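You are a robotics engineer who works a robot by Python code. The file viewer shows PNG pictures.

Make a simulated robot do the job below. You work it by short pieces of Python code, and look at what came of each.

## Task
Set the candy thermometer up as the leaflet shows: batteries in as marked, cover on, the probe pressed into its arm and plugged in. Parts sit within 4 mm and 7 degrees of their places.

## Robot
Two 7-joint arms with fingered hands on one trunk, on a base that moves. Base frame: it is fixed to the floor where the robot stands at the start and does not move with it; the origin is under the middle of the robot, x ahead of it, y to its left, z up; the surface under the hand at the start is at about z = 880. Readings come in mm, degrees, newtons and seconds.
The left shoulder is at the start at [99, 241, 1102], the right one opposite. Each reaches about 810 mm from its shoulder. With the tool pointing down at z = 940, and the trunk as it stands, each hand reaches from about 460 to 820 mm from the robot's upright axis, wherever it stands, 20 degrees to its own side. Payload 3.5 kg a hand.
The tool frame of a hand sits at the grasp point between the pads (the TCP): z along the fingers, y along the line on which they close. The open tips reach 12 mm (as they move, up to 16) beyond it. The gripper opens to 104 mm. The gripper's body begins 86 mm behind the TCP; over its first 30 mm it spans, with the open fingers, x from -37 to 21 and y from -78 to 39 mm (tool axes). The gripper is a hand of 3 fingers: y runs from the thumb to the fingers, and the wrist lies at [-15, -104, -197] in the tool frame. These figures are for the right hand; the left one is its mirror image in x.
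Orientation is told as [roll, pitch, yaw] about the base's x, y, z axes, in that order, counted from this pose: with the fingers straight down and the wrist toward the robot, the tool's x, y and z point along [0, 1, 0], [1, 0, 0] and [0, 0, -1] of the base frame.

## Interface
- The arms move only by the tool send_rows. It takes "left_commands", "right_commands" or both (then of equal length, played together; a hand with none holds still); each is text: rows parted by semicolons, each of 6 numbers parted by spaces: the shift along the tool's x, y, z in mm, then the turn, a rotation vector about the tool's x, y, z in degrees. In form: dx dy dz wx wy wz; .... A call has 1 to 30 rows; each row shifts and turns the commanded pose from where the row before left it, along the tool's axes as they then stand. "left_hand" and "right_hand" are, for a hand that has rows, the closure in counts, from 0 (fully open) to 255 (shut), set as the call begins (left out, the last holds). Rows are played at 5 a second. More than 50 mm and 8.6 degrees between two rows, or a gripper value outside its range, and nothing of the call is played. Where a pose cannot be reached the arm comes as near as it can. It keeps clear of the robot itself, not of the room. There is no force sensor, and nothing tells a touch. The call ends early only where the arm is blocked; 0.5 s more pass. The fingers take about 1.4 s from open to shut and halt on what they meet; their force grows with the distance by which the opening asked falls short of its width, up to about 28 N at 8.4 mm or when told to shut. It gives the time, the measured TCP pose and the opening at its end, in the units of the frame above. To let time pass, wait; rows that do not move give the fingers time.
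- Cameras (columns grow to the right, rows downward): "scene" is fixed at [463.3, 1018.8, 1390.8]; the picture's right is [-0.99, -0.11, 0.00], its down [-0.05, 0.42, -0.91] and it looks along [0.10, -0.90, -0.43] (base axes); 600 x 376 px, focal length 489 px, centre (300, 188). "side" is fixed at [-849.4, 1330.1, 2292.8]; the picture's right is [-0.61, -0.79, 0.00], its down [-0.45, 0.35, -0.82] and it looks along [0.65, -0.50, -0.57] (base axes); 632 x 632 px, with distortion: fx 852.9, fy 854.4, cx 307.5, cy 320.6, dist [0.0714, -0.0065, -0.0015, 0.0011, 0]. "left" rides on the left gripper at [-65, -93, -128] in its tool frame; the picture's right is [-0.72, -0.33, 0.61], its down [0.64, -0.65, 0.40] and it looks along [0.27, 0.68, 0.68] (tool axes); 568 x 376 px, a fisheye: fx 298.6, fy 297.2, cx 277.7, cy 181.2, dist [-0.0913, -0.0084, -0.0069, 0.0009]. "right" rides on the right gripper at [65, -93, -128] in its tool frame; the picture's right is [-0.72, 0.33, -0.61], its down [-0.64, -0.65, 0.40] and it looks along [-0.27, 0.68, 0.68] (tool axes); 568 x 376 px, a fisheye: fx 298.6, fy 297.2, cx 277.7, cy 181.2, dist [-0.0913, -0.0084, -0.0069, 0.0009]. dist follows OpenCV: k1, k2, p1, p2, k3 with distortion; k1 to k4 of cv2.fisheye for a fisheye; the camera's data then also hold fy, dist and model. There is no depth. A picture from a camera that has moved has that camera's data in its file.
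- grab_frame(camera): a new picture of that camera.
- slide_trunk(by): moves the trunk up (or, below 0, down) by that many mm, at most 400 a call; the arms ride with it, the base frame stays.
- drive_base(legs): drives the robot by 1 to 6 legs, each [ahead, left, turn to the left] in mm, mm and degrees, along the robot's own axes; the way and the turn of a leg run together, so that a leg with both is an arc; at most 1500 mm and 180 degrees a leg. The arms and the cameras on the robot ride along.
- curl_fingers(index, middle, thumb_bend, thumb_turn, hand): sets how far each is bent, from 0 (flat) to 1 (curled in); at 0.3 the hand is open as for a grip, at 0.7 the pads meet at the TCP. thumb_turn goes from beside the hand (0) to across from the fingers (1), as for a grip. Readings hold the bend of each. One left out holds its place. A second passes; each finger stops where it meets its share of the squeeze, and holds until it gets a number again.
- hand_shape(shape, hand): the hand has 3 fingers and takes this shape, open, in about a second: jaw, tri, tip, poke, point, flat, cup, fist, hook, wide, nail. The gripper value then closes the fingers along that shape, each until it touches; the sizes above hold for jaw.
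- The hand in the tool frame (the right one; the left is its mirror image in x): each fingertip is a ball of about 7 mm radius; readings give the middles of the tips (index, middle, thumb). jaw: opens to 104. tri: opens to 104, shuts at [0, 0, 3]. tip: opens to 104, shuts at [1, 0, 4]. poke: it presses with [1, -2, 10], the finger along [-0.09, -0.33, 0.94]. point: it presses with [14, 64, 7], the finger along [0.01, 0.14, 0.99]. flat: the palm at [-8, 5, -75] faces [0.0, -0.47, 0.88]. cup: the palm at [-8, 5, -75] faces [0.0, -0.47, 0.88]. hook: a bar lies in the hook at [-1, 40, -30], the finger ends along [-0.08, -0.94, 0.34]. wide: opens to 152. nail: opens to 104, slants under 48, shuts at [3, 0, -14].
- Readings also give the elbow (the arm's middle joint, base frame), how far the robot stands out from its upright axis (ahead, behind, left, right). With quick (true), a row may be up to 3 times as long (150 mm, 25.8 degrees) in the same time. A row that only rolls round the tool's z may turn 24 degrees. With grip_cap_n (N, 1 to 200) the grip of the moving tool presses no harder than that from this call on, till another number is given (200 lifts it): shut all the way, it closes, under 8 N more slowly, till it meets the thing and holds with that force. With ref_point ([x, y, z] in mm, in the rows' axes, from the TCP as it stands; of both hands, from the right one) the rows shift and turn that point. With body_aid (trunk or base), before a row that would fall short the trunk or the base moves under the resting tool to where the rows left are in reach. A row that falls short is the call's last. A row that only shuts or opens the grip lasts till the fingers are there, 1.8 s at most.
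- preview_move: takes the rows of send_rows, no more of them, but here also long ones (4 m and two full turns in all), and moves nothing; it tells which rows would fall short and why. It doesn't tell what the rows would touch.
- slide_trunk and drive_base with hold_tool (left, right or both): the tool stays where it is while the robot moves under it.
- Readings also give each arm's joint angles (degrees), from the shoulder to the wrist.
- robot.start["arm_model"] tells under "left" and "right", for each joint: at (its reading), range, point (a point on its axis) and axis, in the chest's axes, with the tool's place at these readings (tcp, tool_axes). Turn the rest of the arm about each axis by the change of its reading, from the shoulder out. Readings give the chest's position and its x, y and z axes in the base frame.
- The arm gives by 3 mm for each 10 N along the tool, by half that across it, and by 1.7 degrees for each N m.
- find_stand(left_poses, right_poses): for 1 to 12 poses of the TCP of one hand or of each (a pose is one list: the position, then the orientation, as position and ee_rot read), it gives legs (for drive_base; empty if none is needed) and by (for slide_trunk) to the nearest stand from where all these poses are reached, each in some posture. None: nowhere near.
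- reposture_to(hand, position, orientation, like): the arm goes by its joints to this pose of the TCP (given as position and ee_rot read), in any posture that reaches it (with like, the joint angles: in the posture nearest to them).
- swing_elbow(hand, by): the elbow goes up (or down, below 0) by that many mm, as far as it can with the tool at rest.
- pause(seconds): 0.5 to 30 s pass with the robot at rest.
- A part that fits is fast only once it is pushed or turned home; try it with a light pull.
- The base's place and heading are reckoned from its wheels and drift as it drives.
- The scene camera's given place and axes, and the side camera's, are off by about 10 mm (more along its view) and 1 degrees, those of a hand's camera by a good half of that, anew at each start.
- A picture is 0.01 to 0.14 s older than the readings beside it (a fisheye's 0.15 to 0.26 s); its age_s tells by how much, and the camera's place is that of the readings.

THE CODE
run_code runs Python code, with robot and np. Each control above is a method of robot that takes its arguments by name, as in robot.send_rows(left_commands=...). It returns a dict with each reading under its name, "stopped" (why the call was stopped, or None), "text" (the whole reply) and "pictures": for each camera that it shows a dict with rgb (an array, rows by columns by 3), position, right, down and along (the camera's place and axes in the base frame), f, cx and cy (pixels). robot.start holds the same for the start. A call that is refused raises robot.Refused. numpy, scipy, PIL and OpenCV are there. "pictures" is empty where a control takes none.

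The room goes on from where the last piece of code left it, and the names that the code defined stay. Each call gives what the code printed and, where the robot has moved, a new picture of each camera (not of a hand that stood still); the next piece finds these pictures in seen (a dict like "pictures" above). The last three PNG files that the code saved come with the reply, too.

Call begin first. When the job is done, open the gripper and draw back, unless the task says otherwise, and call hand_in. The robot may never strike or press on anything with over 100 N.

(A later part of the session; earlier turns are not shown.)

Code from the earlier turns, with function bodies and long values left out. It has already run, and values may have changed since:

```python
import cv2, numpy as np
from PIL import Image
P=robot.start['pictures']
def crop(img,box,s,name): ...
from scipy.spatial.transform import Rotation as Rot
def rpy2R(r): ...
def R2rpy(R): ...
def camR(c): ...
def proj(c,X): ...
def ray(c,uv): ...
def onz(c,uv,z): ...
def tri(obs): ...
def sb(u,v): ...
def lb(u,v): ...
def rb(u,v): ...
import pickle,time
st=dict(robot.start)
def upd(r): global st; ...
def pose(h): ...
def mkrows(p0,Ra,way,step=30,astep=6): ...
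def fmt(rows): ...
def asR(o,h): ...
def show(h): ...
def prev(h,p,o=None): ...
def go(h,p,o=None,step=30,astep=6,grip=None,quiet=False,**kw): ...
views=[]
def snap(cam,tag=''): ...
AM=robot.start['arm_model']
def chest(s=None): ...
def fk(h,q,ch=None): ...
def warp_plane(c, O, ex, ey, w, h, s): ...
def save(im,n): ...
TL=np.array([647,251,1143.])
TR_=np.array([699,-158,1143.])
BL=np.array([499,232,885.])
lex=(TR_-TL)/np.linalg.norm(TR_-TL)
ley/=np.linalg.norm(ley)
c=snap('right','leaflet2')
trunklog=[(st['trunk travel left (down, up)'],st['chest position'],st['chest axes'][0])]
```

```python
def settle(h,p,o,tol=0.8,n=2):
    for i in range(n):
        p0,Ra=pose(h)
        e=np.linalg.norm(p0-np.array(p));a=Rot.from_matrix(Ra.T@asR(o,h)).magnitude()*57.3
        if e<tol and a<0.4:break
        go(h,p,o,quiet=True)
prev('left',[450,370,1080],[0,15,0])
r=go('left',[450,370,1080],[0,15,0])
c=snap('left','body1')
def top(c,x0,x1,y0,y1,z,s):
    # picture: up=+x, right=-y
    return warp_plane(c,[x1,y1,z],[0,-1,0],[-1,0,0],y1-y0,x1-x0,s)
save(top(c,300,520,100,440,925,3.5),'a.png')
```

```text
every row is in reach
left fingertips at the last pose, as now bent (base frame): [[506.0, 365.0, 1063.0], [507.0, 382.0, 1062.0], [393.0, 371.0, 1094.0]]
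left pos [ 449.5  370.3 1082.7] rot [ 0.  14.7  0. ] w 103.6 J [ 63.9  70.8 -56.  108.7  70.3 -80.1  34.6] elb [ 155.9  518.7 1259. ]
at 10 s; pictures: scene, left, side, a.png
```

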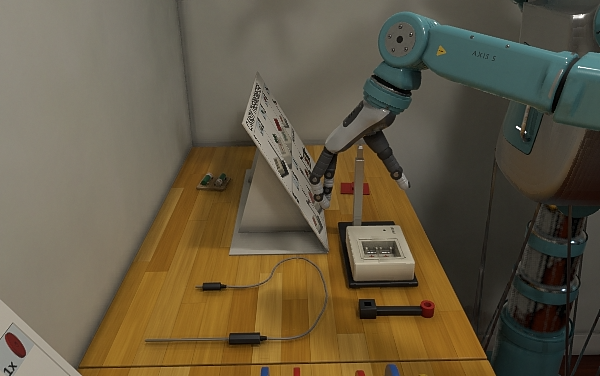

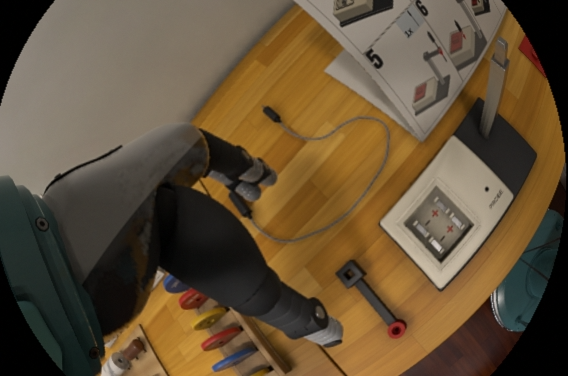

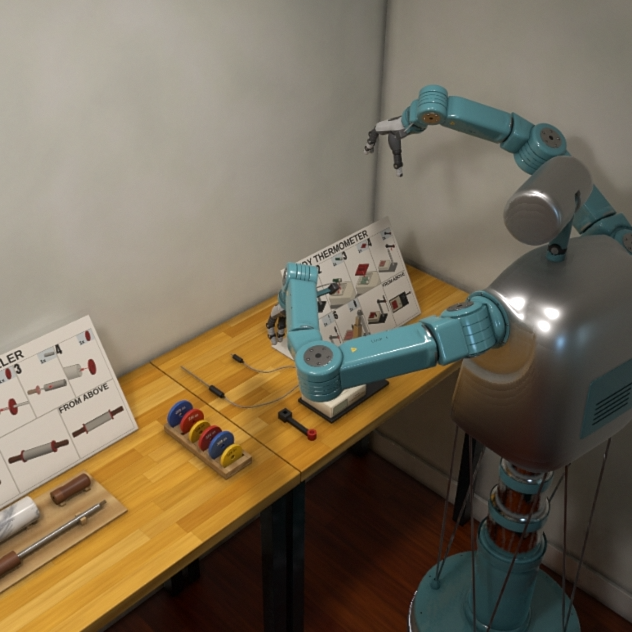

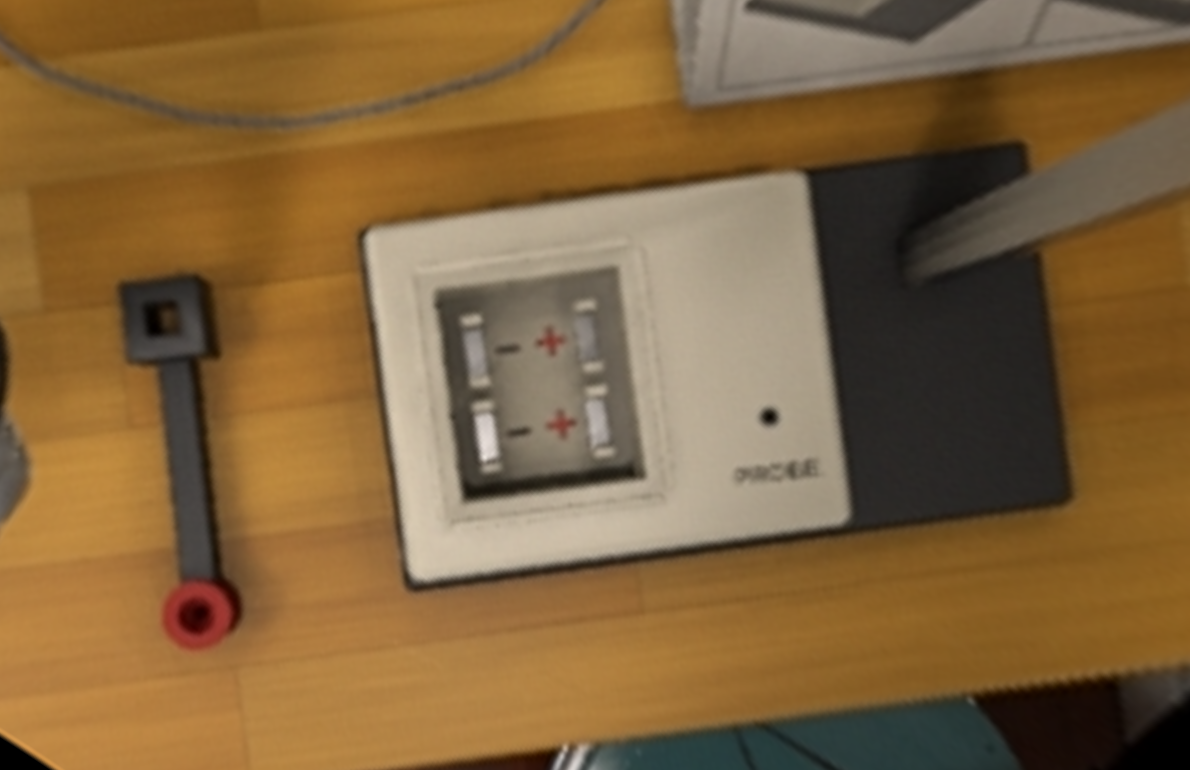

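```python
def look(h,p,o,tag,**kw):
    r=go(h,p,o,**kw)
    upd(robot.pause(seconds=0.5))
    return snap(h,tag)
c=look('left',[400,350,1010],[0,25,0],'body2')
save(top(c,350,480,190,350,915,7),'a.png')
c=look('left',[410,300,1010],[0,0,0],'body3')
save(top(c,350,480,190,350,915,7),'b.png')
c=look('left',[410,300,1010],[0,0,-50],'body4')
save(top(c,350,480,190,350,915,7),'c.png')
```

```text
left pos [ 402.   350.4 1010.4] rot [ 0.  24.8 -0.1] w 103.6 J [ 56.6  69.5 -60.3 110.5  69.2 -79.7  38.5] elb [ 151.9  512.2 1241.6]
left pos [ 409.2  302.  1007.7] rot [0.3 0.3 0. ] w 103.6 J [ 50.   75.  -64.7 131.4  38.1 -65.3  63.8] elb [ 123.6  521.7 1239.7]
left pos [ 409.6  296.9 1009.6] rot [ -0.2  -0.5 -50.1] w 103.6 J [ 53.7  78.  -65.2 115.3  88.6 -44.3 -19.2] elb [ 116.9  528.2 1257.7]
at 17 s; pictures: scene, left, side, a.png, b.png, c.png
```

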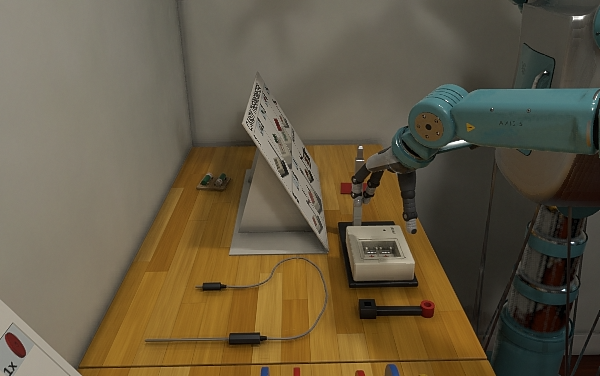

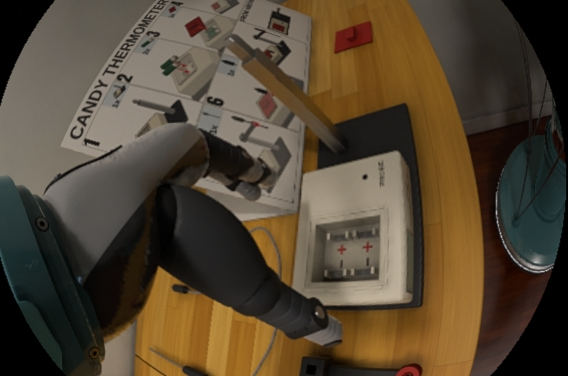

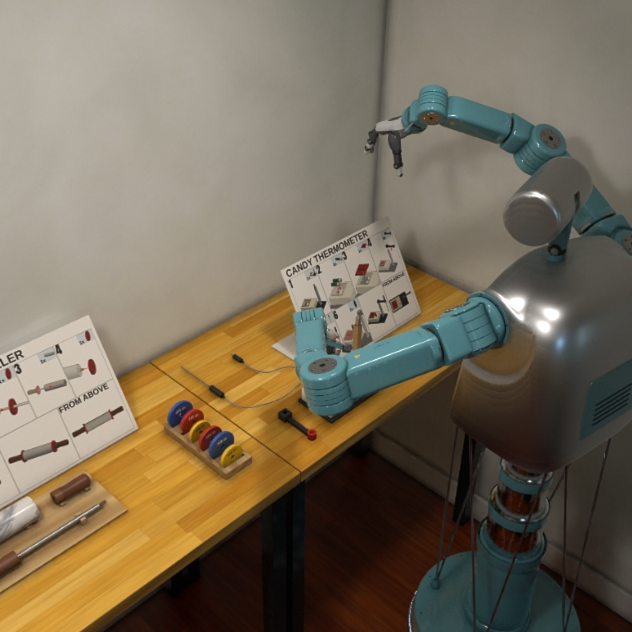

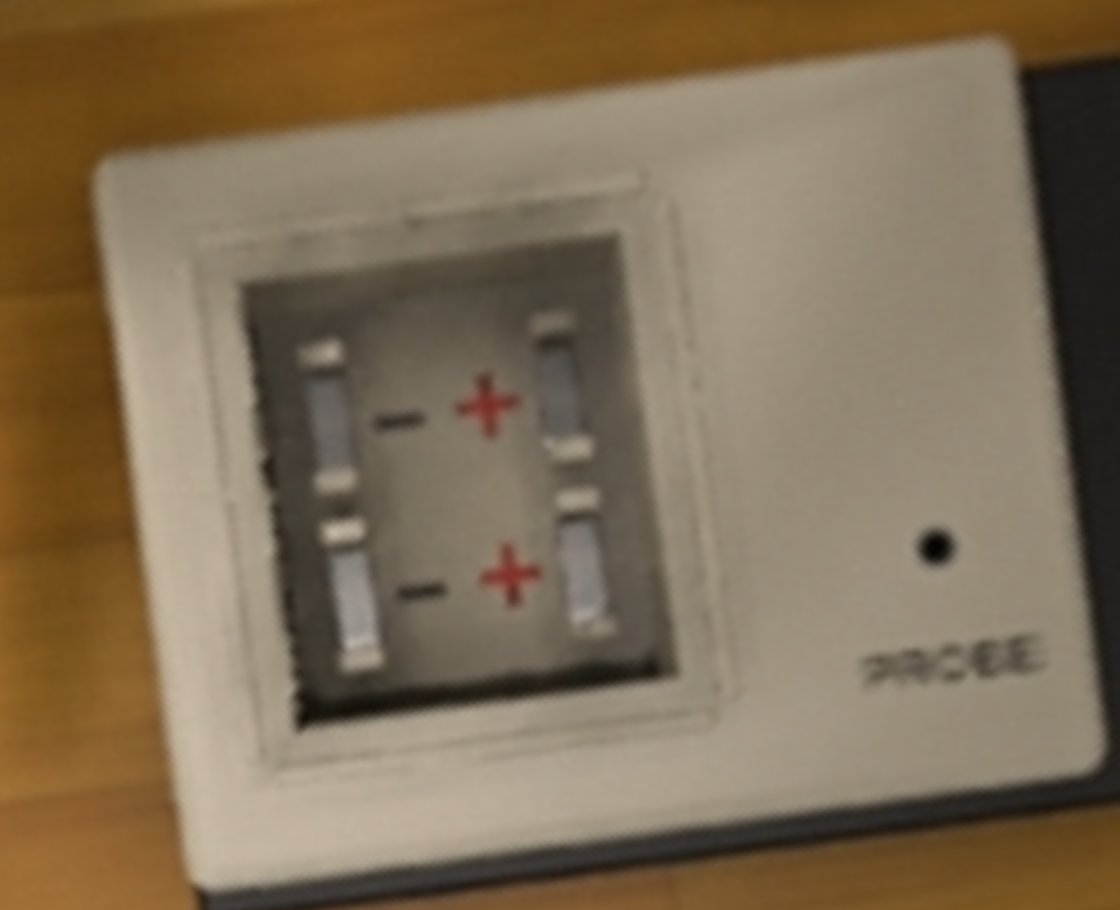

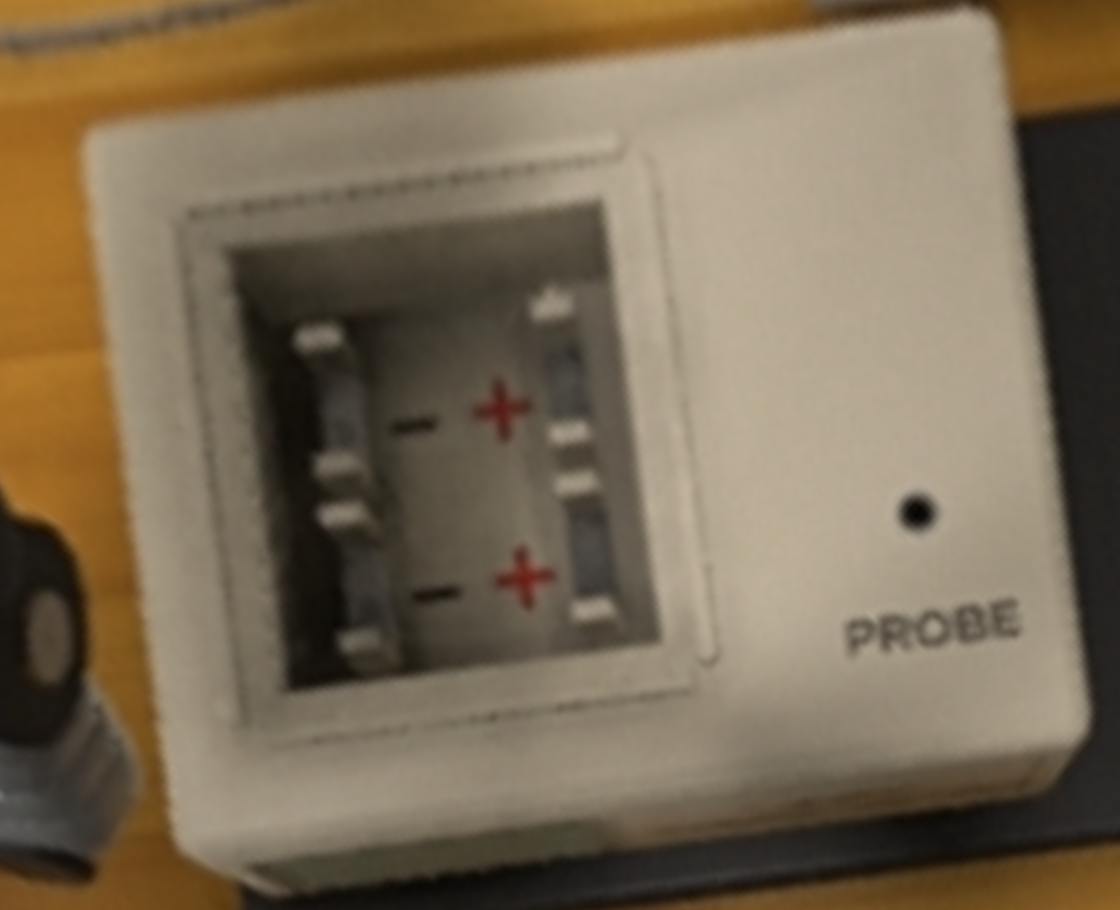

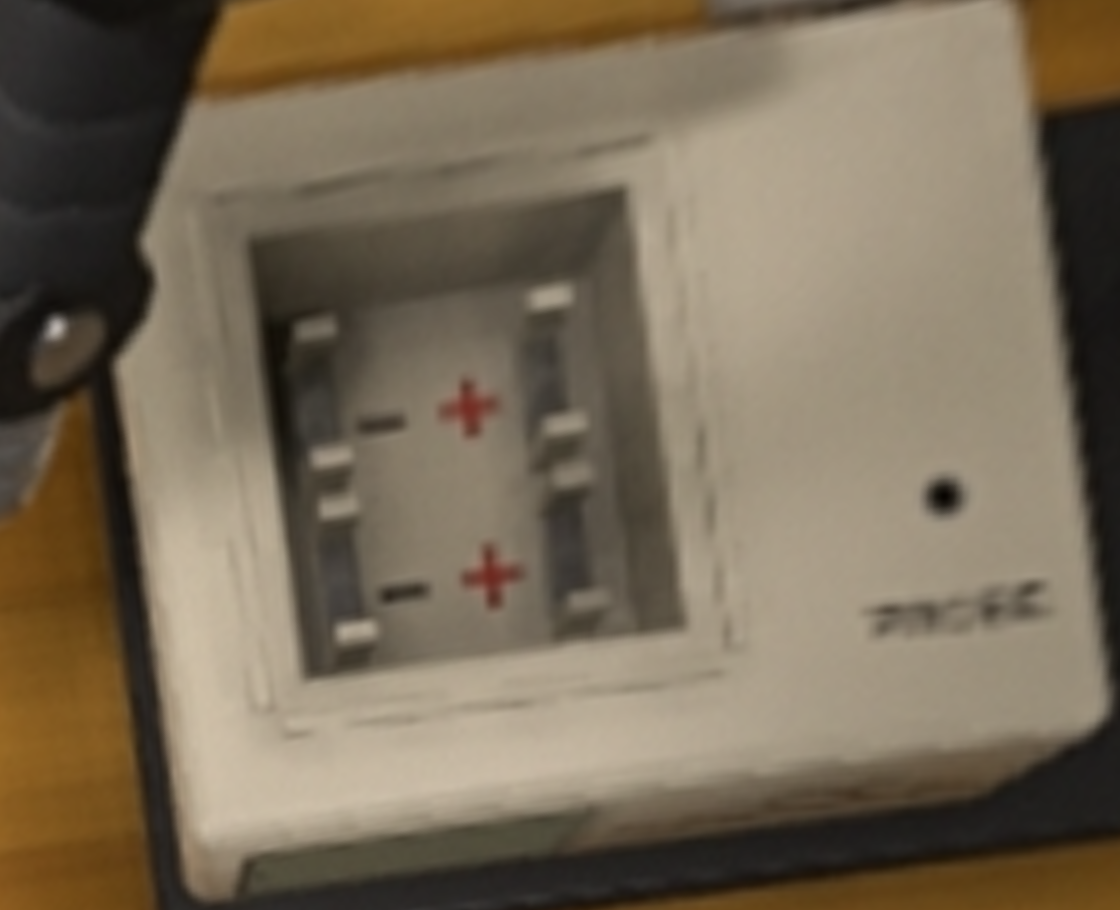

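```python
c=look('left',[420,330,1020],[-20,10,-75],'body5')
save(c['rgb'],'a.png')
c=look('left',[480,400,1040],[0,0,-70],'body6')
save(c['rgb'],'b.png')
c=look('left',[600,440,1040],[0,10,-20],'probe1')
save(top(c,480,780,230,530,886,3.5),'c.png')
```

```text
left pos [ 420.3  333.2 1019.9] rot [-19.9  10.1 -74.9] w 103.6 J [ 67.3  58.6 -67.3  79.7 109.3 -86.3 -49.9] elb [ 207.7  482.6 1233.5]
left pos [ 479.3  400.9 1040.4] rot [ -0.1   0.  -70.1] w 103.6 J [ 63.8  65.3 -59.1  74.6 111.7 -74.9 -68.7] elb [ 176.7  503.1 1241.6]
left pos [ 600.3  436.7 1039.2] rot [ -0.2   9.9 -19.9] w 103.6 J [ 78.6  46.7 -68.5  47.5  86.1 -65.7 -23.5] elb [ 262.  443. 1255.]
at 24 s; pictures: scene, left, side, a.png, b.png, c.png
```

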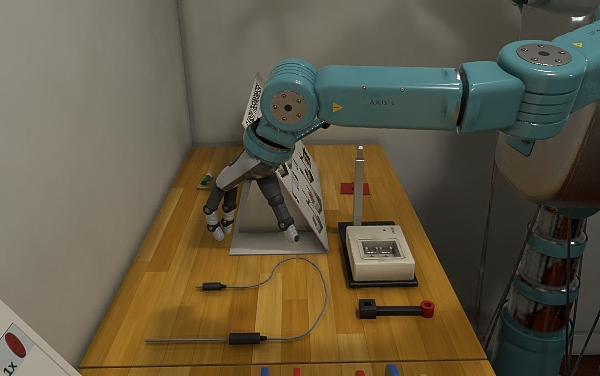

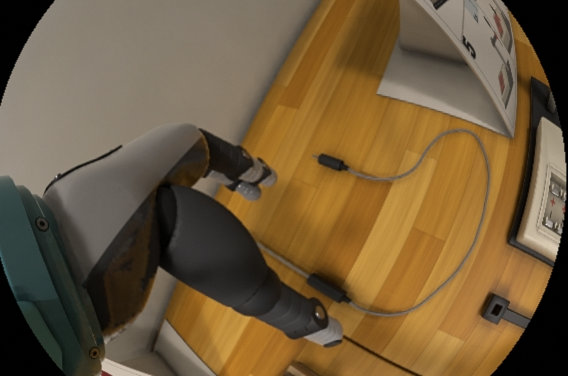

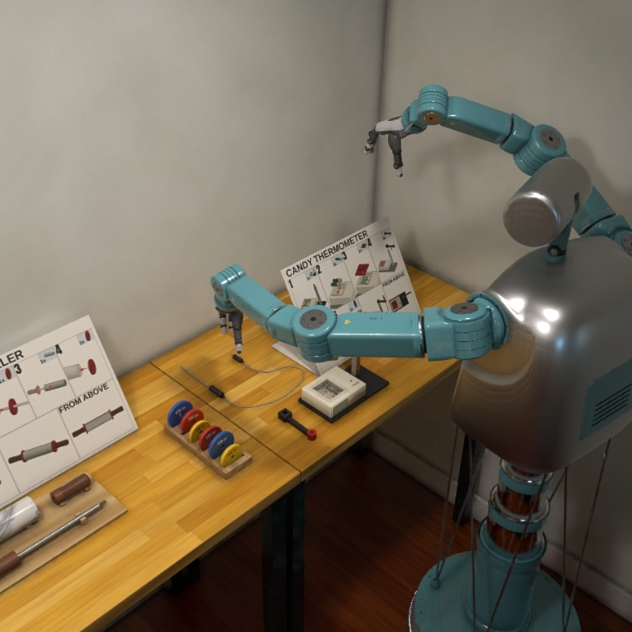

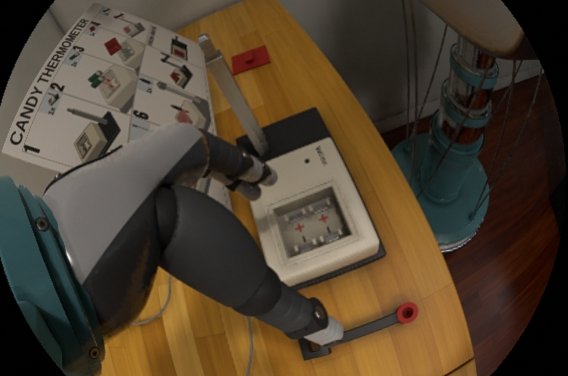

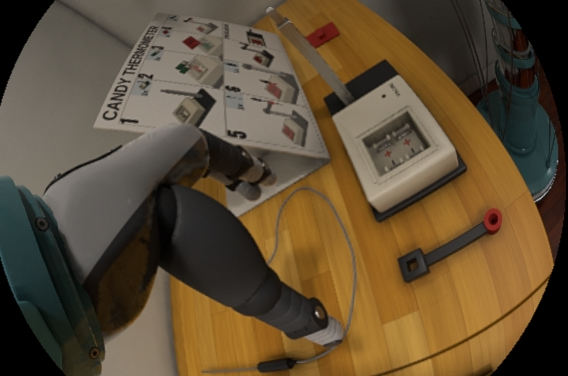

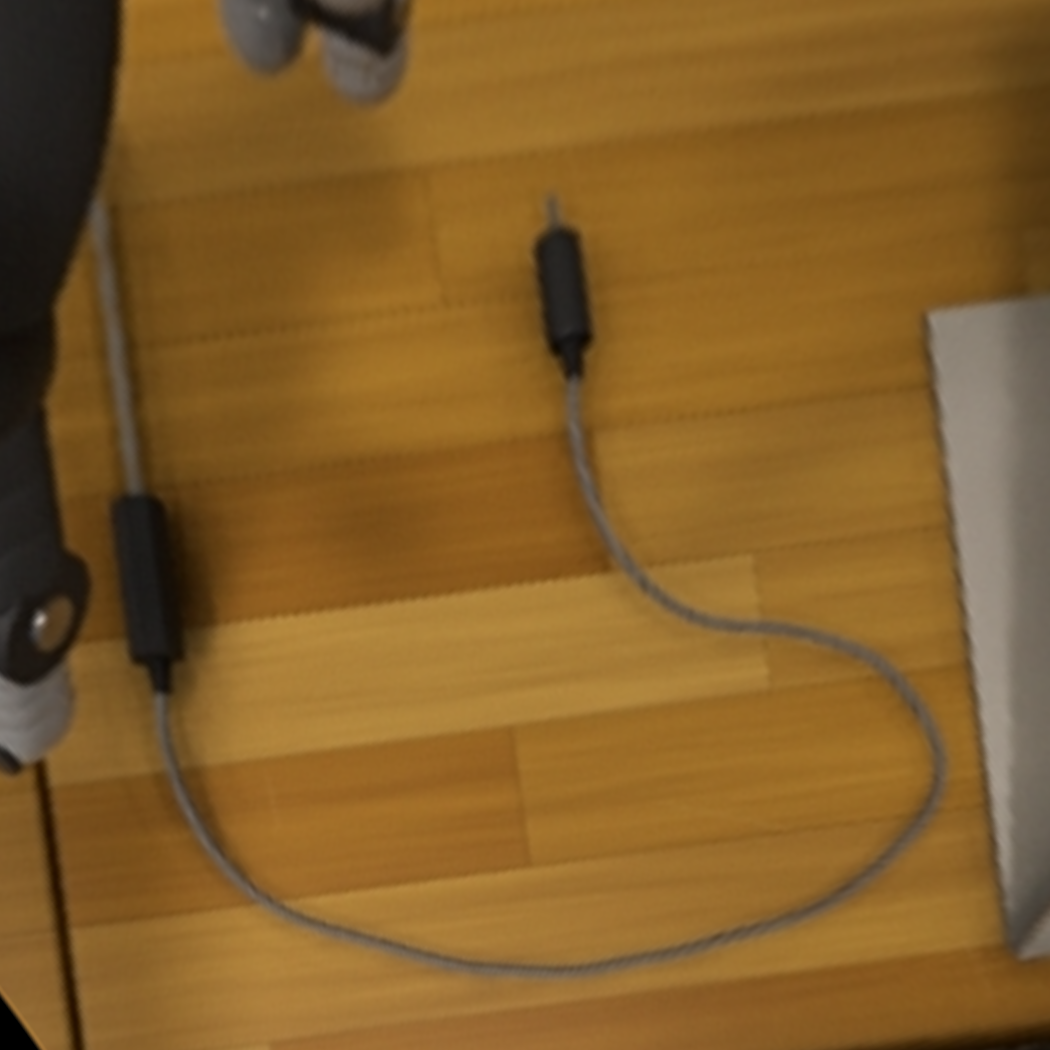

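```python
def addstart(cam):
    c=dict(P[cam]);c['cam']=cam;c['tag']='start_'+cam;c['base']=np.array(robot.start['robot x, y, heading'])
    if cam in('left','right'): c['tp']=np.array(robot.start[cam+'_position']);c['tR']=rpy2R(robot.start[cam+'_ee_rot'])
    views.append(c)
for k in ('left','right','scene','side'): addstart(k)
HE={k:np.zeros(6) for k in('left','right','scene','side')}
def cor(c,he=None,dv=None):
    he=HE[c['cam']] if he is None else he
    R=camR(c);p=c['position']+R@he[:3];R=R@Rot.from_rotvec(he[3:],degrees=True).as_matrix()
    dv=c.get('dv') if dv is None else dv
    if dv is not None and 'tp' in c:
        D=Rot.from_rotvec(dv[3:],degrees=True).as_matrix()
        p=c['tp']+dv[:3]+D@(p-c['tp']);R=D@R
    d={k:c[k] for k in c if k in('f','fy','cx','cy','dist','model','rgb','tag','cam','tp','tR')}
    d.update(position=p,right=R[:,0],down=R[:,1],along=R[:,2]);return d
mL=np.ones((376,568),np.uint8)
cv2.fillPoly(mL,[np.array([(0,165),(45,175),(120,135),(190,115),(250,145),(285,175),(265,205),(245,205),(280,270),(325,295),(350,335),(330,355),(285,340),(230,315),(160,275),(120,335),(110,376),(0,376)])],0)
yy,xx=np.mgrid[:376,:568];circ=np.hypot(xx-277.7,yy-181.2)<278
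mL*=circ;mR=np.ones((376,568),np.uint8)
cv2.fillPoly(mR,[np.array([(568,160),(530,170),(470,130),(375,105),(315,135),(275,170),(295,205),(320,205),(290,265),(240,295),(203,335),(215,362),(280,345),(340,318),(415,275),(470,350),(480,376),(568,376)])],0);mR*=circ
masks={'left':mL,'right':mR}
def gray(c):
    if 'g' not in c: c['g']=cv2.cvtColor(c['rgb'],cv2.COLOR_RGB2GRAY).astype(np.float32)
    return c['g']
def patch(c,cc,X,ex,ey,half,res):
    a=np.arange(-half,half+1)*res;uu,vv=np.meshgrid(a,a)
    Q=X+uu[...,None]*ex+vv[...,None]*ey
    if ((X-cc['position'])@cc['along'])<10: return None
    q=proj(cc,Q.reshape(-1,3)).reshape(uu.shape+(2,)).astype(np.float32)
    H,W=c['rgb'].shape[:2]
    if q.min()<1 or q[...,0].max()>W-2 or q[...,1].max()>H-2: return None
    if c['cam'] in masks and cv2.remap(masks[c['cam']],q[...,0],q[...,1],cv2.INTER_NEAREST).min()==0: return None
    return cv2.remap(gray(c),q[...,0],q[...,1],cv2.INTER_CUBIC)
def pixres(cc,X,ex,ey):
    J=np.array([proj(cc,X+ex)[0]-proj(cc,X)[0],proj(cc,X+ey)[0]-proj(cc,X)[0]]);return np.linalg.svd(J)[1][1]
def track(seed,vs,ccs,srch,thr=0.85):
    X,ex,ey,size=seed;res=size/16
    n=np.cross(ex,ey)
    cand=[(pixres(cc,X,ex,ey),i) for i,cc in enumerate(ccs) if patch(vs[i],cc,X,ex,ey,16,res) is not None]
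    cand=[x for x in cand if x[0]*size>4]
    if len(cand)<2:return []
    cand.sort(reverse=True);best=[]
    for _,ir in cand[:3]:
        T=cv2.GaussianBlur(patch(vs[ir],ccs[ir],X,ex,ey,16,res),(0,0),1.0)
        if T.std()<3: continue
        obs=[(ir,proj(ccs[ir],X)[0])];s=int(np.ceil(srch/res))
        for _,i in cand:
            if i==ir:continue
            I=patch(vs[i],ccs[i],X,ex,ey,16+s,res)
            if I is None:continue
            m=cv2.matchTemplate(cv2.GaussianBlur(I,(0,0),0.8),T,cv2.TM_CCOEFF_NORMED);_,mx,_,(a,b)=cv2.minMaxLoc(m)
            if mx<thr or a in(0,2*s) or b in(0,2*s):continue
            Hh=np.array([[m[b,a+1]+m[b,a-1]-2*mx,(m[b+1,a+1]+m[b-1,a-1]-m[b+1,a-1]-m[b-1,a+1])/4],[0,m[b+1,a]+m[b-1,a]-2*mx]]);Hh[1,0]=Hh[0,1]
            ev=np.linalg.eigvalsh(-Hh)
            if ev[0]<0.12*ev[1] or ev[0]<=0:continue
            d=-np.linalg.solve(Hh,[(m[b,a+1]-m[b,a-1])/2,(m[b+1,a]-m[b-1,a])/2])
            obs.append((i,proj(ccs[i],X+((a+d[0]-s)*ex+(b+d[1]-s)*ey)*res)[0]))
        if len(obs)>len(best):best=obs
    return best
def seeds_from(c,O,ex,ey,w,h,s,size,n,md):
    ex=np.array(ex,float);ey=np.array(ey,float)
    im=cv2.cvtColor(warp_plane(cor(c),O,ex,ey,w,h,s),cv2.COLOR_RGB2GRAY)
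    pts=cv2.goodFeaturesToTrack(cv2.GaussianBlur(im,(0,0),1.5),n,0.01,md*s,blockSize=int(size*s)|1)
    return [[np.array(O)+p[0,0]/s*ex+p[0,1]/s*ey,ex,ey,size] for p in pts]
V={c['tag']:c for c in views}
EX=np.array([0,-1.,0]);EY=np.array([-1.,0,0])
seeds=seeds_from(V['leaflet'],TL+5*lex+5*ley,lex,ley,400,285,1.5,14,70,18)
seeds+=[[np.array(x,float),EX,EY,s] for x,s in [((400,217,935),6),((422,280,912),6),((398,277,912),6),((420,293,912),5),((396,290,912),5),((380,214,935),9),((432,312,935),7),((439,261,935),7),((379,253,935),7),((372,305,935),7),((429,394,903),11),((339,383,900),12),((692,368,886),18),((455,-62,885),30),((689,264,882),14),((621,315,880),14),((585,311,880),14),((572,383,880),14),((533,379,880),14)]]
from scipy.sparse import lil_matrix
def BA(vs,tracks,X0,free=('left','right','scene','side'),sp=0.7,sa=0.12,he0=None):
    nv=len(vs);npt=len(tracks);cams=list(free)
    x0=np.r_[np.concatenate([HE[k] for k in cams]),np.zeros(6*nv),np.array(X0).ravel()]
    o1=6*len(cams);o2=o1+6*nv
    byv=[[(j,uv) for j,t in enumerate(tracks) for (i,uv) in t if i==iv] for iv in range(nv)]
    idx=[np.array([j for j,_ in b],int) for b in byv];uvs=[np.array([u for _,u in b]) for b in byv]
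    def f(x):
        out=[];X=x[o2:].reshape(-1,3)
        for iv,c in enumerate(vs):
            if len(idx[iv])==0:continue
            he=x[6*cams.index(c['cam']):][:6] if c['cam'] in cams else HE[c['cam']]
            e=(proj(cor(c,he,x[o1+6*iv:][:6]),X[idx[iv]])-uvs[iv]).ravel()/0.4
            out.append(np.sign(e)*np.sqrt(2*np.log1p(e*e/2)))
        for k,cam in enumerate(cams): out.append(x[6*k:6*k+6]/(np.array([4,4,4,.6,.6,.6]) if cam in('left','right') else np.array([10,10,20,1,1,1.])))
        out.append((x[o1:o2].reshape(-1,6)/np.array([sp]*3+[sa]*3)).ravel())
        return np.concatenate(out)
    m=len(f(x0));Sp=lil_matrix((m,len(x0)),dtype=int);r=0
    for iv,c in enumerate(vs):
        for j in idx[iv]:
            if c['cam'] in cams:k=cams.index(c['cam']);Sp[r:r+2,6*k:6*k+6]=1
            Sp[r:r+2,o1+6*iv:o1+6*iv+6]=1;Sp[r:r+2,o2+3*j:o2+3*j+3]=1;r+=2
    for i in range(o2):Sp[r+i,i]=1
    from scipy.optimize._numdiff import approx_derivative,group_columns
    g=group_columns(Sp);x=x0.copy();lam=1e-3;fx=f(x)
    for it in range(40):
        J=approx_derivative(f,x,method='2-point',abs_step=1e-4,f0=fx,sparsity=(Sp,g));A=(J.T@J).toarray();b=J.T@fx
        for tr in range(8):
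            dx=-np.linalg.solve(A+lam*np.eye(len(x)),b);fn=f(x+dx)
            if fn@fn<fx@fx:break
            lam*=10
        else:break
        imp=fx@fx-fn@fn;x=x+dx;fx=fn;lam=max(lam/5,1e-6)
        if imp<0.02:break
    Cv=np.linalg.inv(A+1e-6*np.eye(len(x)))
    for k,cam in enumerate(cams):HE[cam]=x[6*k:6*k+6];print(cam,np.array2string(HE[cam],precision=2),'+-',np.array2string(np.sqrt(np.diag(Cv))[6*k:6*k+6],precision=2))
    X=x[o2:].reshape(-1,3)
    for iv,c in enumerate(vs):
        c['dv']=x[o1+6*iv:][:6]
        if len(idx[iv]):print(' ',c['tag'],len(idx[iv]),'med err %.2f'%np.median(np.linalg.norm(proj(cor(c),X[idx[iv]])-uvs[iv],axis=1)),np.array2string(c['dv'],precision=2))
    return X
vs=list(views)
t0=time.time()
for it,srch in enumerate((12,5)):
    ccs=[cor(c) for c in vs]
    tr=[(k,track(s,vs,ccs,srch)) for k,s in enumerate(seeds)];tr=[(k,t) for k,t in tr if len(t)>=3]
    X=BA(vs,[t for k,t in tr],[seeds[k][0] for k,t in tr])
    for (k,t),x in zip(tr,X):
        if np.linalg.norm(seeds[k][0]-x)<25: seeds[k][0]=x
    print(time.time()-t0)
for (k,t),x in zip(tr,X):
    if k>=len(seeds)-19:print(k-len(seeds)+19,len(t),x)
```

```text
left [-2.9  -5.94 -5.4  -0.35 -0.13 -0.04] +- [1.01 0.95 1.08 0.15 0.13 0.13]
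right [ 0.17 -0.14  4.69  0.51  0.47 -0.09] +- [1.76 1.65 1.46 0.21 0.21 0.16]
scene [ -1.74  -0.18 -14.78  -0.16  -0.61   0.77] +- [7.94 7.89 4.06 0.52 0.49 0.37]
side [ 0.62  1.27 -0.05 -0.15  0.11 -0.47] +- [ 9.5   9.52 16.88  0.25  0.25  0.59]
  leaflet 49 med err 0.04 [ 0.12  0.27  0.14  0.02 -0.05  0.04]
  leaflet2 50 med err 0.06 [-0.21 -0.61 -0.52 -0.01  0.04 -0.06]
  body1 22 med err 0.09 [ 0.64 -0.46  0.28 -0.02 -0.01  0.04]
  body2 13 med err 0.11 [-0.21  0.25 -0.11  0.01 -0.01  0.  ]
  body3 14 med err 0.13 [-0.2  -0.22  0.22 -0.05 -0.04 -0.02]
  body4 35 med err 0.08 [ 0.16 -0.16  0.01 -0.01 -0.01 -0.04]
  body5 23 med err 0.09 [ 0.18  0.7  -0.17 -0.03 -0.04 -0.02]
  body6 23 med err 0.14 [-0.47 -0.53 -0.06  0.06  0.04  0.01]
  probe1 7 med err 0.17 [ 0.16 -0.18 -0.23  0.01  0.01  0.04]
  start_left 33 med err 0.08 [-0.38  0.61  0.16  0.06  0.04  0.02]
  start_right 51 med err 0.05 [ 0.21  0.31  0.27 -0.01 -0.01  0.02]
  start_scene 4 med err 0.18 [0. 0. 0. 0. 0. 0.]
  start_side 3 med err 0.07 [0. 0. 0. 0. 0. 0.]
6.683574676513672
left [-3.11 -5.81 -5.32 -0.33 -0.09 -0.05] +- [0.99 0.89 1.06 0.13 0.12 0.13]
right [ 0.48  0.17  5.09  0.57  0.39 -0.1 ] +- [1.64 1.48 1.37 0.18 0.19 0.14]
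scene [ -3.76   2.59 -15.55   0.02  -0.47   0.83] +- [8.3  7.44 3.86 0.5  0.52 0.32]
side [-1.79  0.28 -5.68 -0.19  0.18 -0.59] +- [8.79 8.98 7.78 0.23 0.22 0.18]
  leaflet 52 med err 0.04 [ 0.22  0.25  0.05  0.02 -0.06  0.05]
  leaflet2 52 med err 0.05 [-0.3  -0.52 -0.5   0.    0.05 -0.07]
  body1 25 med err 0.09 [ 0.69 -0.5   0.01 -0.03 -0.02  0.04]
  body2 16 med err 0.09 [-0.3   0.21 -0.2   0.02 -0.03  0.04]
  body3 17 med err 0.11 [-0.27 -0.2   0.34 -0.06 -0.01 -0.02]
  body4 51 med err 0.06 [ 0.05 -0.18  0.04 -0.   -0.01 -0.04]
  body5 42 med err 0.06 [ 0.25  0.71 -0.04 -0.01 -0.03 -0.03]
  body6 35 med err 0.07 [-0.38 -0.59 -0.11  0.05  0.03 -0.01]
  probe1 6 med err 0.17 [ 0.11 -0.09 -0.09  0.01  0.01  0.02]
  start_left 36 med err 0.07 [-0.3   0.63  0.15  0.07  0.04  0.02]
  start_right 55 med err 0.04 [ 0.22  0.24  0.34 -0.02 -0.01  0.03]
  start_scene 4 med err 0.07 [0. 0. 0. 0. 0. 0.]
  start_side 9 med err 0.11 [0. 0. 0. 0. 0. 0.]
11.83246374130249
0 5 [405.8 213.6 929.6]
1 6 [426.8 278.5 909.2]
2 5 [402.3 275.3 908.9]
3 5 [424.7 291.8 909.7]
4 5 [400.1 288.6 909.5]
5 7 [384.7 210.2 929.4]
6 6 [439.4 312.1 928.2]
7 6 [446.  258.2 928.9]
8 6 [383.  249.5 929.1]
9 7 [375.6 304.3 928.3]
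10 3 [429.1 390.1 894.3]
11 4 [337.8 381.1 892.3]
12 3 [694.6 368.9 883.7]
13 6 [461.3 -78.9 881.7]
14 5 [696.7 262.5 882.7]
15 6 [628.2 314.3 879.7]
16 7 [587.7 306.7 879.4]
17 4 [575.  380.1 878.4]
18 4 [534.7 375.9 878.9]
at 24 s; pictures: none, as the robot has not moved
```

```python
Sc=cor(V['start_scene']);Lc=cor(V['start_left']);Rc=cor(V['start_right']);Dc=cor(V['start_side'])
print('post top',tri([(Sc,sb(806,303)),(Lc,lb(638,285)),(Rc,rb(22,600))]))
print('leaf TL',tri([(Sc,sb(392,220)),(Lc,lb(70,102)),(Rc,rb(328,14))]))
print('leaf BL',tri([(Sc,sb(695,668)),(Lc,lb(503,560)),(Rc,rb(55,605))]))
print('leaf BR',tri([(Lc,lb(760,135)),(Rc,rb(728,1065))]))
print('leaf TR',tri([(Sc,sb(447,40)),(Rc,rb(1165,640))]))
for n,uv,z in [('bat1',sb(268,415),897),('bat2',sb(318,415),897),('leafbase back',sb(348,683),880),('leafbase back R',sb(408,383),880),('wedge foot',sb(380,602),882),('tableedge',sb(1180,910),880),('tableedge2',sb(882,297),880),('wall corner',sb(218,303),880),('wall near',sb(0,712),880)]:
    print(n,onz(Sc,uv,z))
def mark(c,pts,box=None,s=3,name='a.png',lines=(),r=3):
    im=c['rgb'];x0,y0,x1,y1=box or (0,0,im.shape[1],im.shape[0])
    im=cv2.resize(im[y0:y1,x0:x1],None,fx=s,fy=s,interpolation=cv2.INTER_CUBIC).copy()
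    T=lambda X:(proj(c,X)-[x0,y0]+0.5)*s-0.5
    if len(pts):
        for q in T(pts):cv2.circle(im,(int(round(q[0])),int(round(q[1]))),r,(0,255,255),1)
    for ln in lines:
        ln=np.array(ln,float);L_=np.concatenate([np.linspace(ln[i],ln[i+1],8) for i in range(len(ln)-1)])
        cv2.polylines(im,[np.round(T(L_)*16).astype(np.int32)],False,(0,255,0),1,cv2.LINE_AA,4)
    if name: save(im,name)
    return im
def ball(c,X,r):
    d=X-c['position'];d/=np.linalg.norm(d);a=np.cross(d,[0.1,0.3,1]);a/=np.linalg.norm(a);b=np.cross(d,a)
    return [X+r*(a*np.cos(t)+b*np.sin(t)) for t in np.linspace(0,2*np.pi,20)]
c=cor(V['probe1']);c['tp']=c['tp']+V['probe1']['dv'][:3]
tips=[c['tp']+c['tR']@np.array(t) for t in st['left_fingertips']]
mark(c,tips,(200,130,380,370),4,'a.png',[ball(c,t,7) for t in tips])
c=cor(V['leaflet']);c['tp']=c['tp']+V['leaflet']['dv'][:3]
tips=[c['tp']+c['tR']@np.array(t) for t in st['right_fingertips']]
mark(c,tips,(180,130,360,370),4,'b.png',[ball(c,t,7) for t in tips])
crop(snap('scene')['rgb'],(185,160,245,205),16,'c.png')
```

```text
post top (array([ 456.1,  157.1, 1073.6]), [1.4834349030082246, 1.6977532314792134, 1.5214646641591165])
leaf TL (array([ 656.2,  251.1, 1144. ]), [0.225905170178325, 0.5018281313506013, 0.3807425084437225])
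leaf BL (array([509. , 231.3, 884.5]), [0.5671421467403704, 0.4323477060545176, 0.9443279574466621])
leaf BR (array([ 569.3, -188.4,  873.7]), [0.007274070476261645, 0.00972273587094522])
leaf TR (array([ 707.7, -158.4, 1146.7]), [0.43470186253089454, 0.7480404912826117])
bat1 [832.9 -59.4 897. ]
bat2 [796.6 -62.1 897. ]
leafbase back [697.8 256.2 880. ]
leafbase back R [ 753.5 -164.6  880. ]
wedge foot [699.  171.2 882. ]
tableedge [281.3 406.2 880. ]
tableedge2 [ 381.5 -382.5  880. ]
wall corner [ 958.  -329.9  880. ]
wall near [878.8 300.1 880. ]
at 24 s; pictures: a.png, b.png, c.png
```

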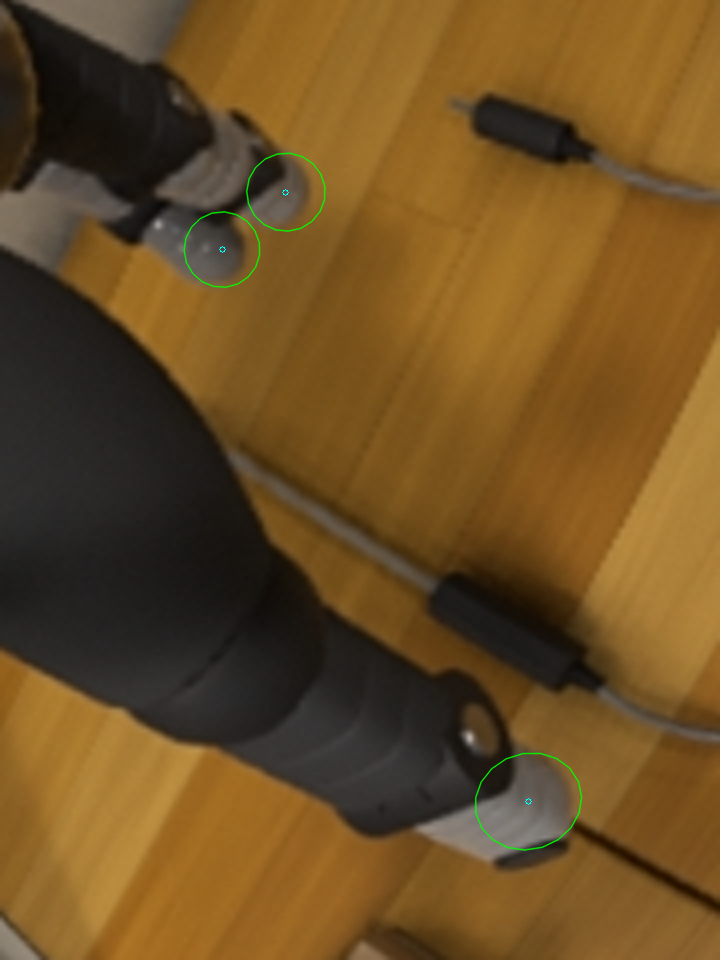

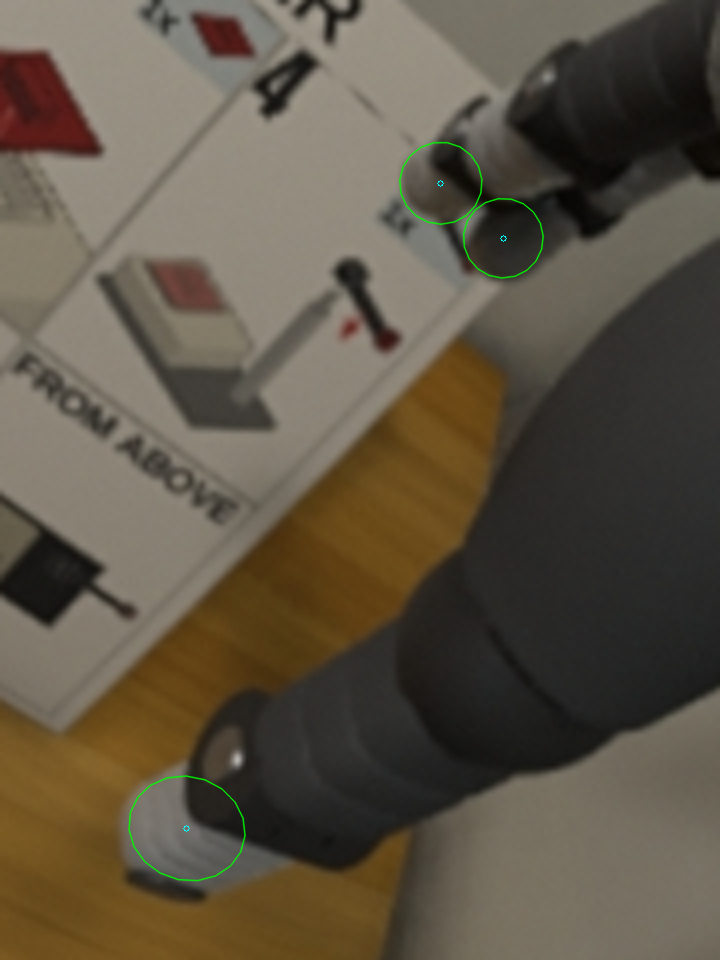

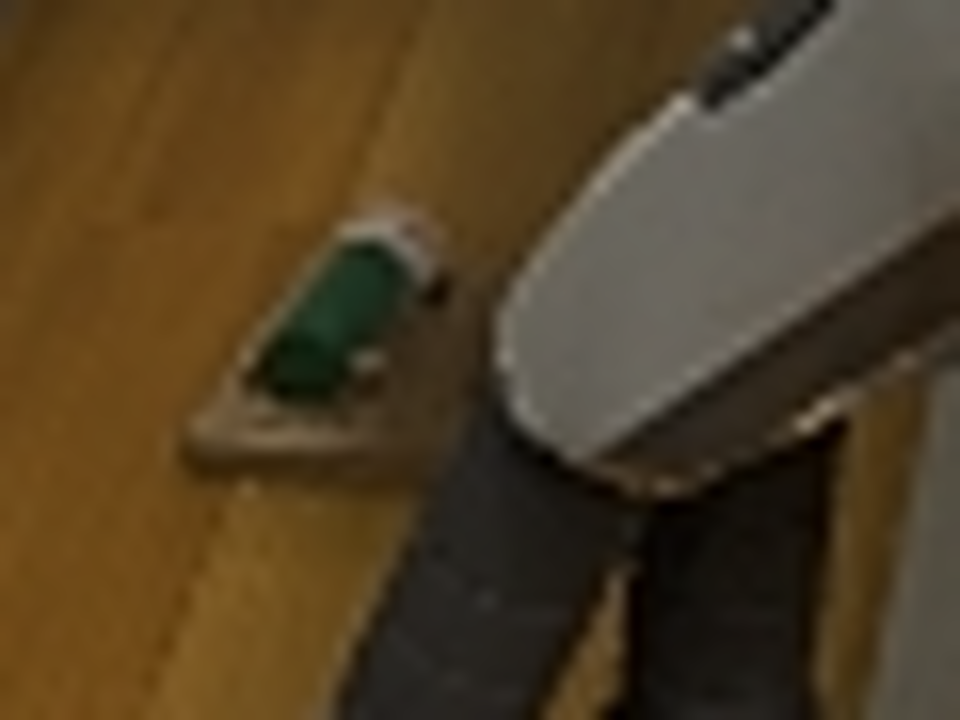

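```python
TA=np.radians(7.2);TM=np.array([[np.cos(TA),-np.sin(TA),0],[np.sin(TA),np.cos(TA),0],[0,0,1]])
def W(u,v,z): return TM@np.array([u,v,z],float)
def UV(p): return np.array(p)@TM
cs=cor(snap('scene'));cd=cor(snap('side'))
cp,cR=chest()
def ringpts(c0,R,a,b,z,e=3.0):
    t=np.linspace(0,2*np.pi,40);return [c0+R@np.array([a*np.sign(np.cos(x))*abs(np.cos(x))**(2/e),b*np.sign(np.sin(x))*abs(np.sin(x))**(2/e),z]) for x in t]
lines=[ringpts(cp,cR,150,180,z) for z in(0,-150,-300,-400)]+[ringpts(np.zeros(3),np.eye(3),240,240,100,2),ringpts(np.zeros(3),np.eye(3),110,110,860,2)]
p,R,pts,ax=fk('left',st['left_joint angles'])
lines+=[ball(cs,pts[3],65),ball(cs,pts[5],50),[pts[1],pts[3],pts[5],p]]
mark(cs,pts,None,2,'a.png',lines)
p2,R2,pts2,ax=fk('right',st['right_joint angles'])
mark(cd,pts,(200,60,632,632),2,'b.png',lines[:6]+[ball(cd,pts[3],65),ball(cd,pts[5],50),ball(cd,pts2[3],65),ball(cd,pts2[5],50),ball(cd,p2+R2@np.array([65,-93,-128]),25),ball(cd,p+R@np.array([-65,-93,-128]),25)])
print(np.linalg.norm(pts[3]-pts[1]),np.linalg.norm(pts[5]-pts[3]))
```

```text
302.98581007411 279.79601411570644
at 24 s; pictures: a.png, b.png
```

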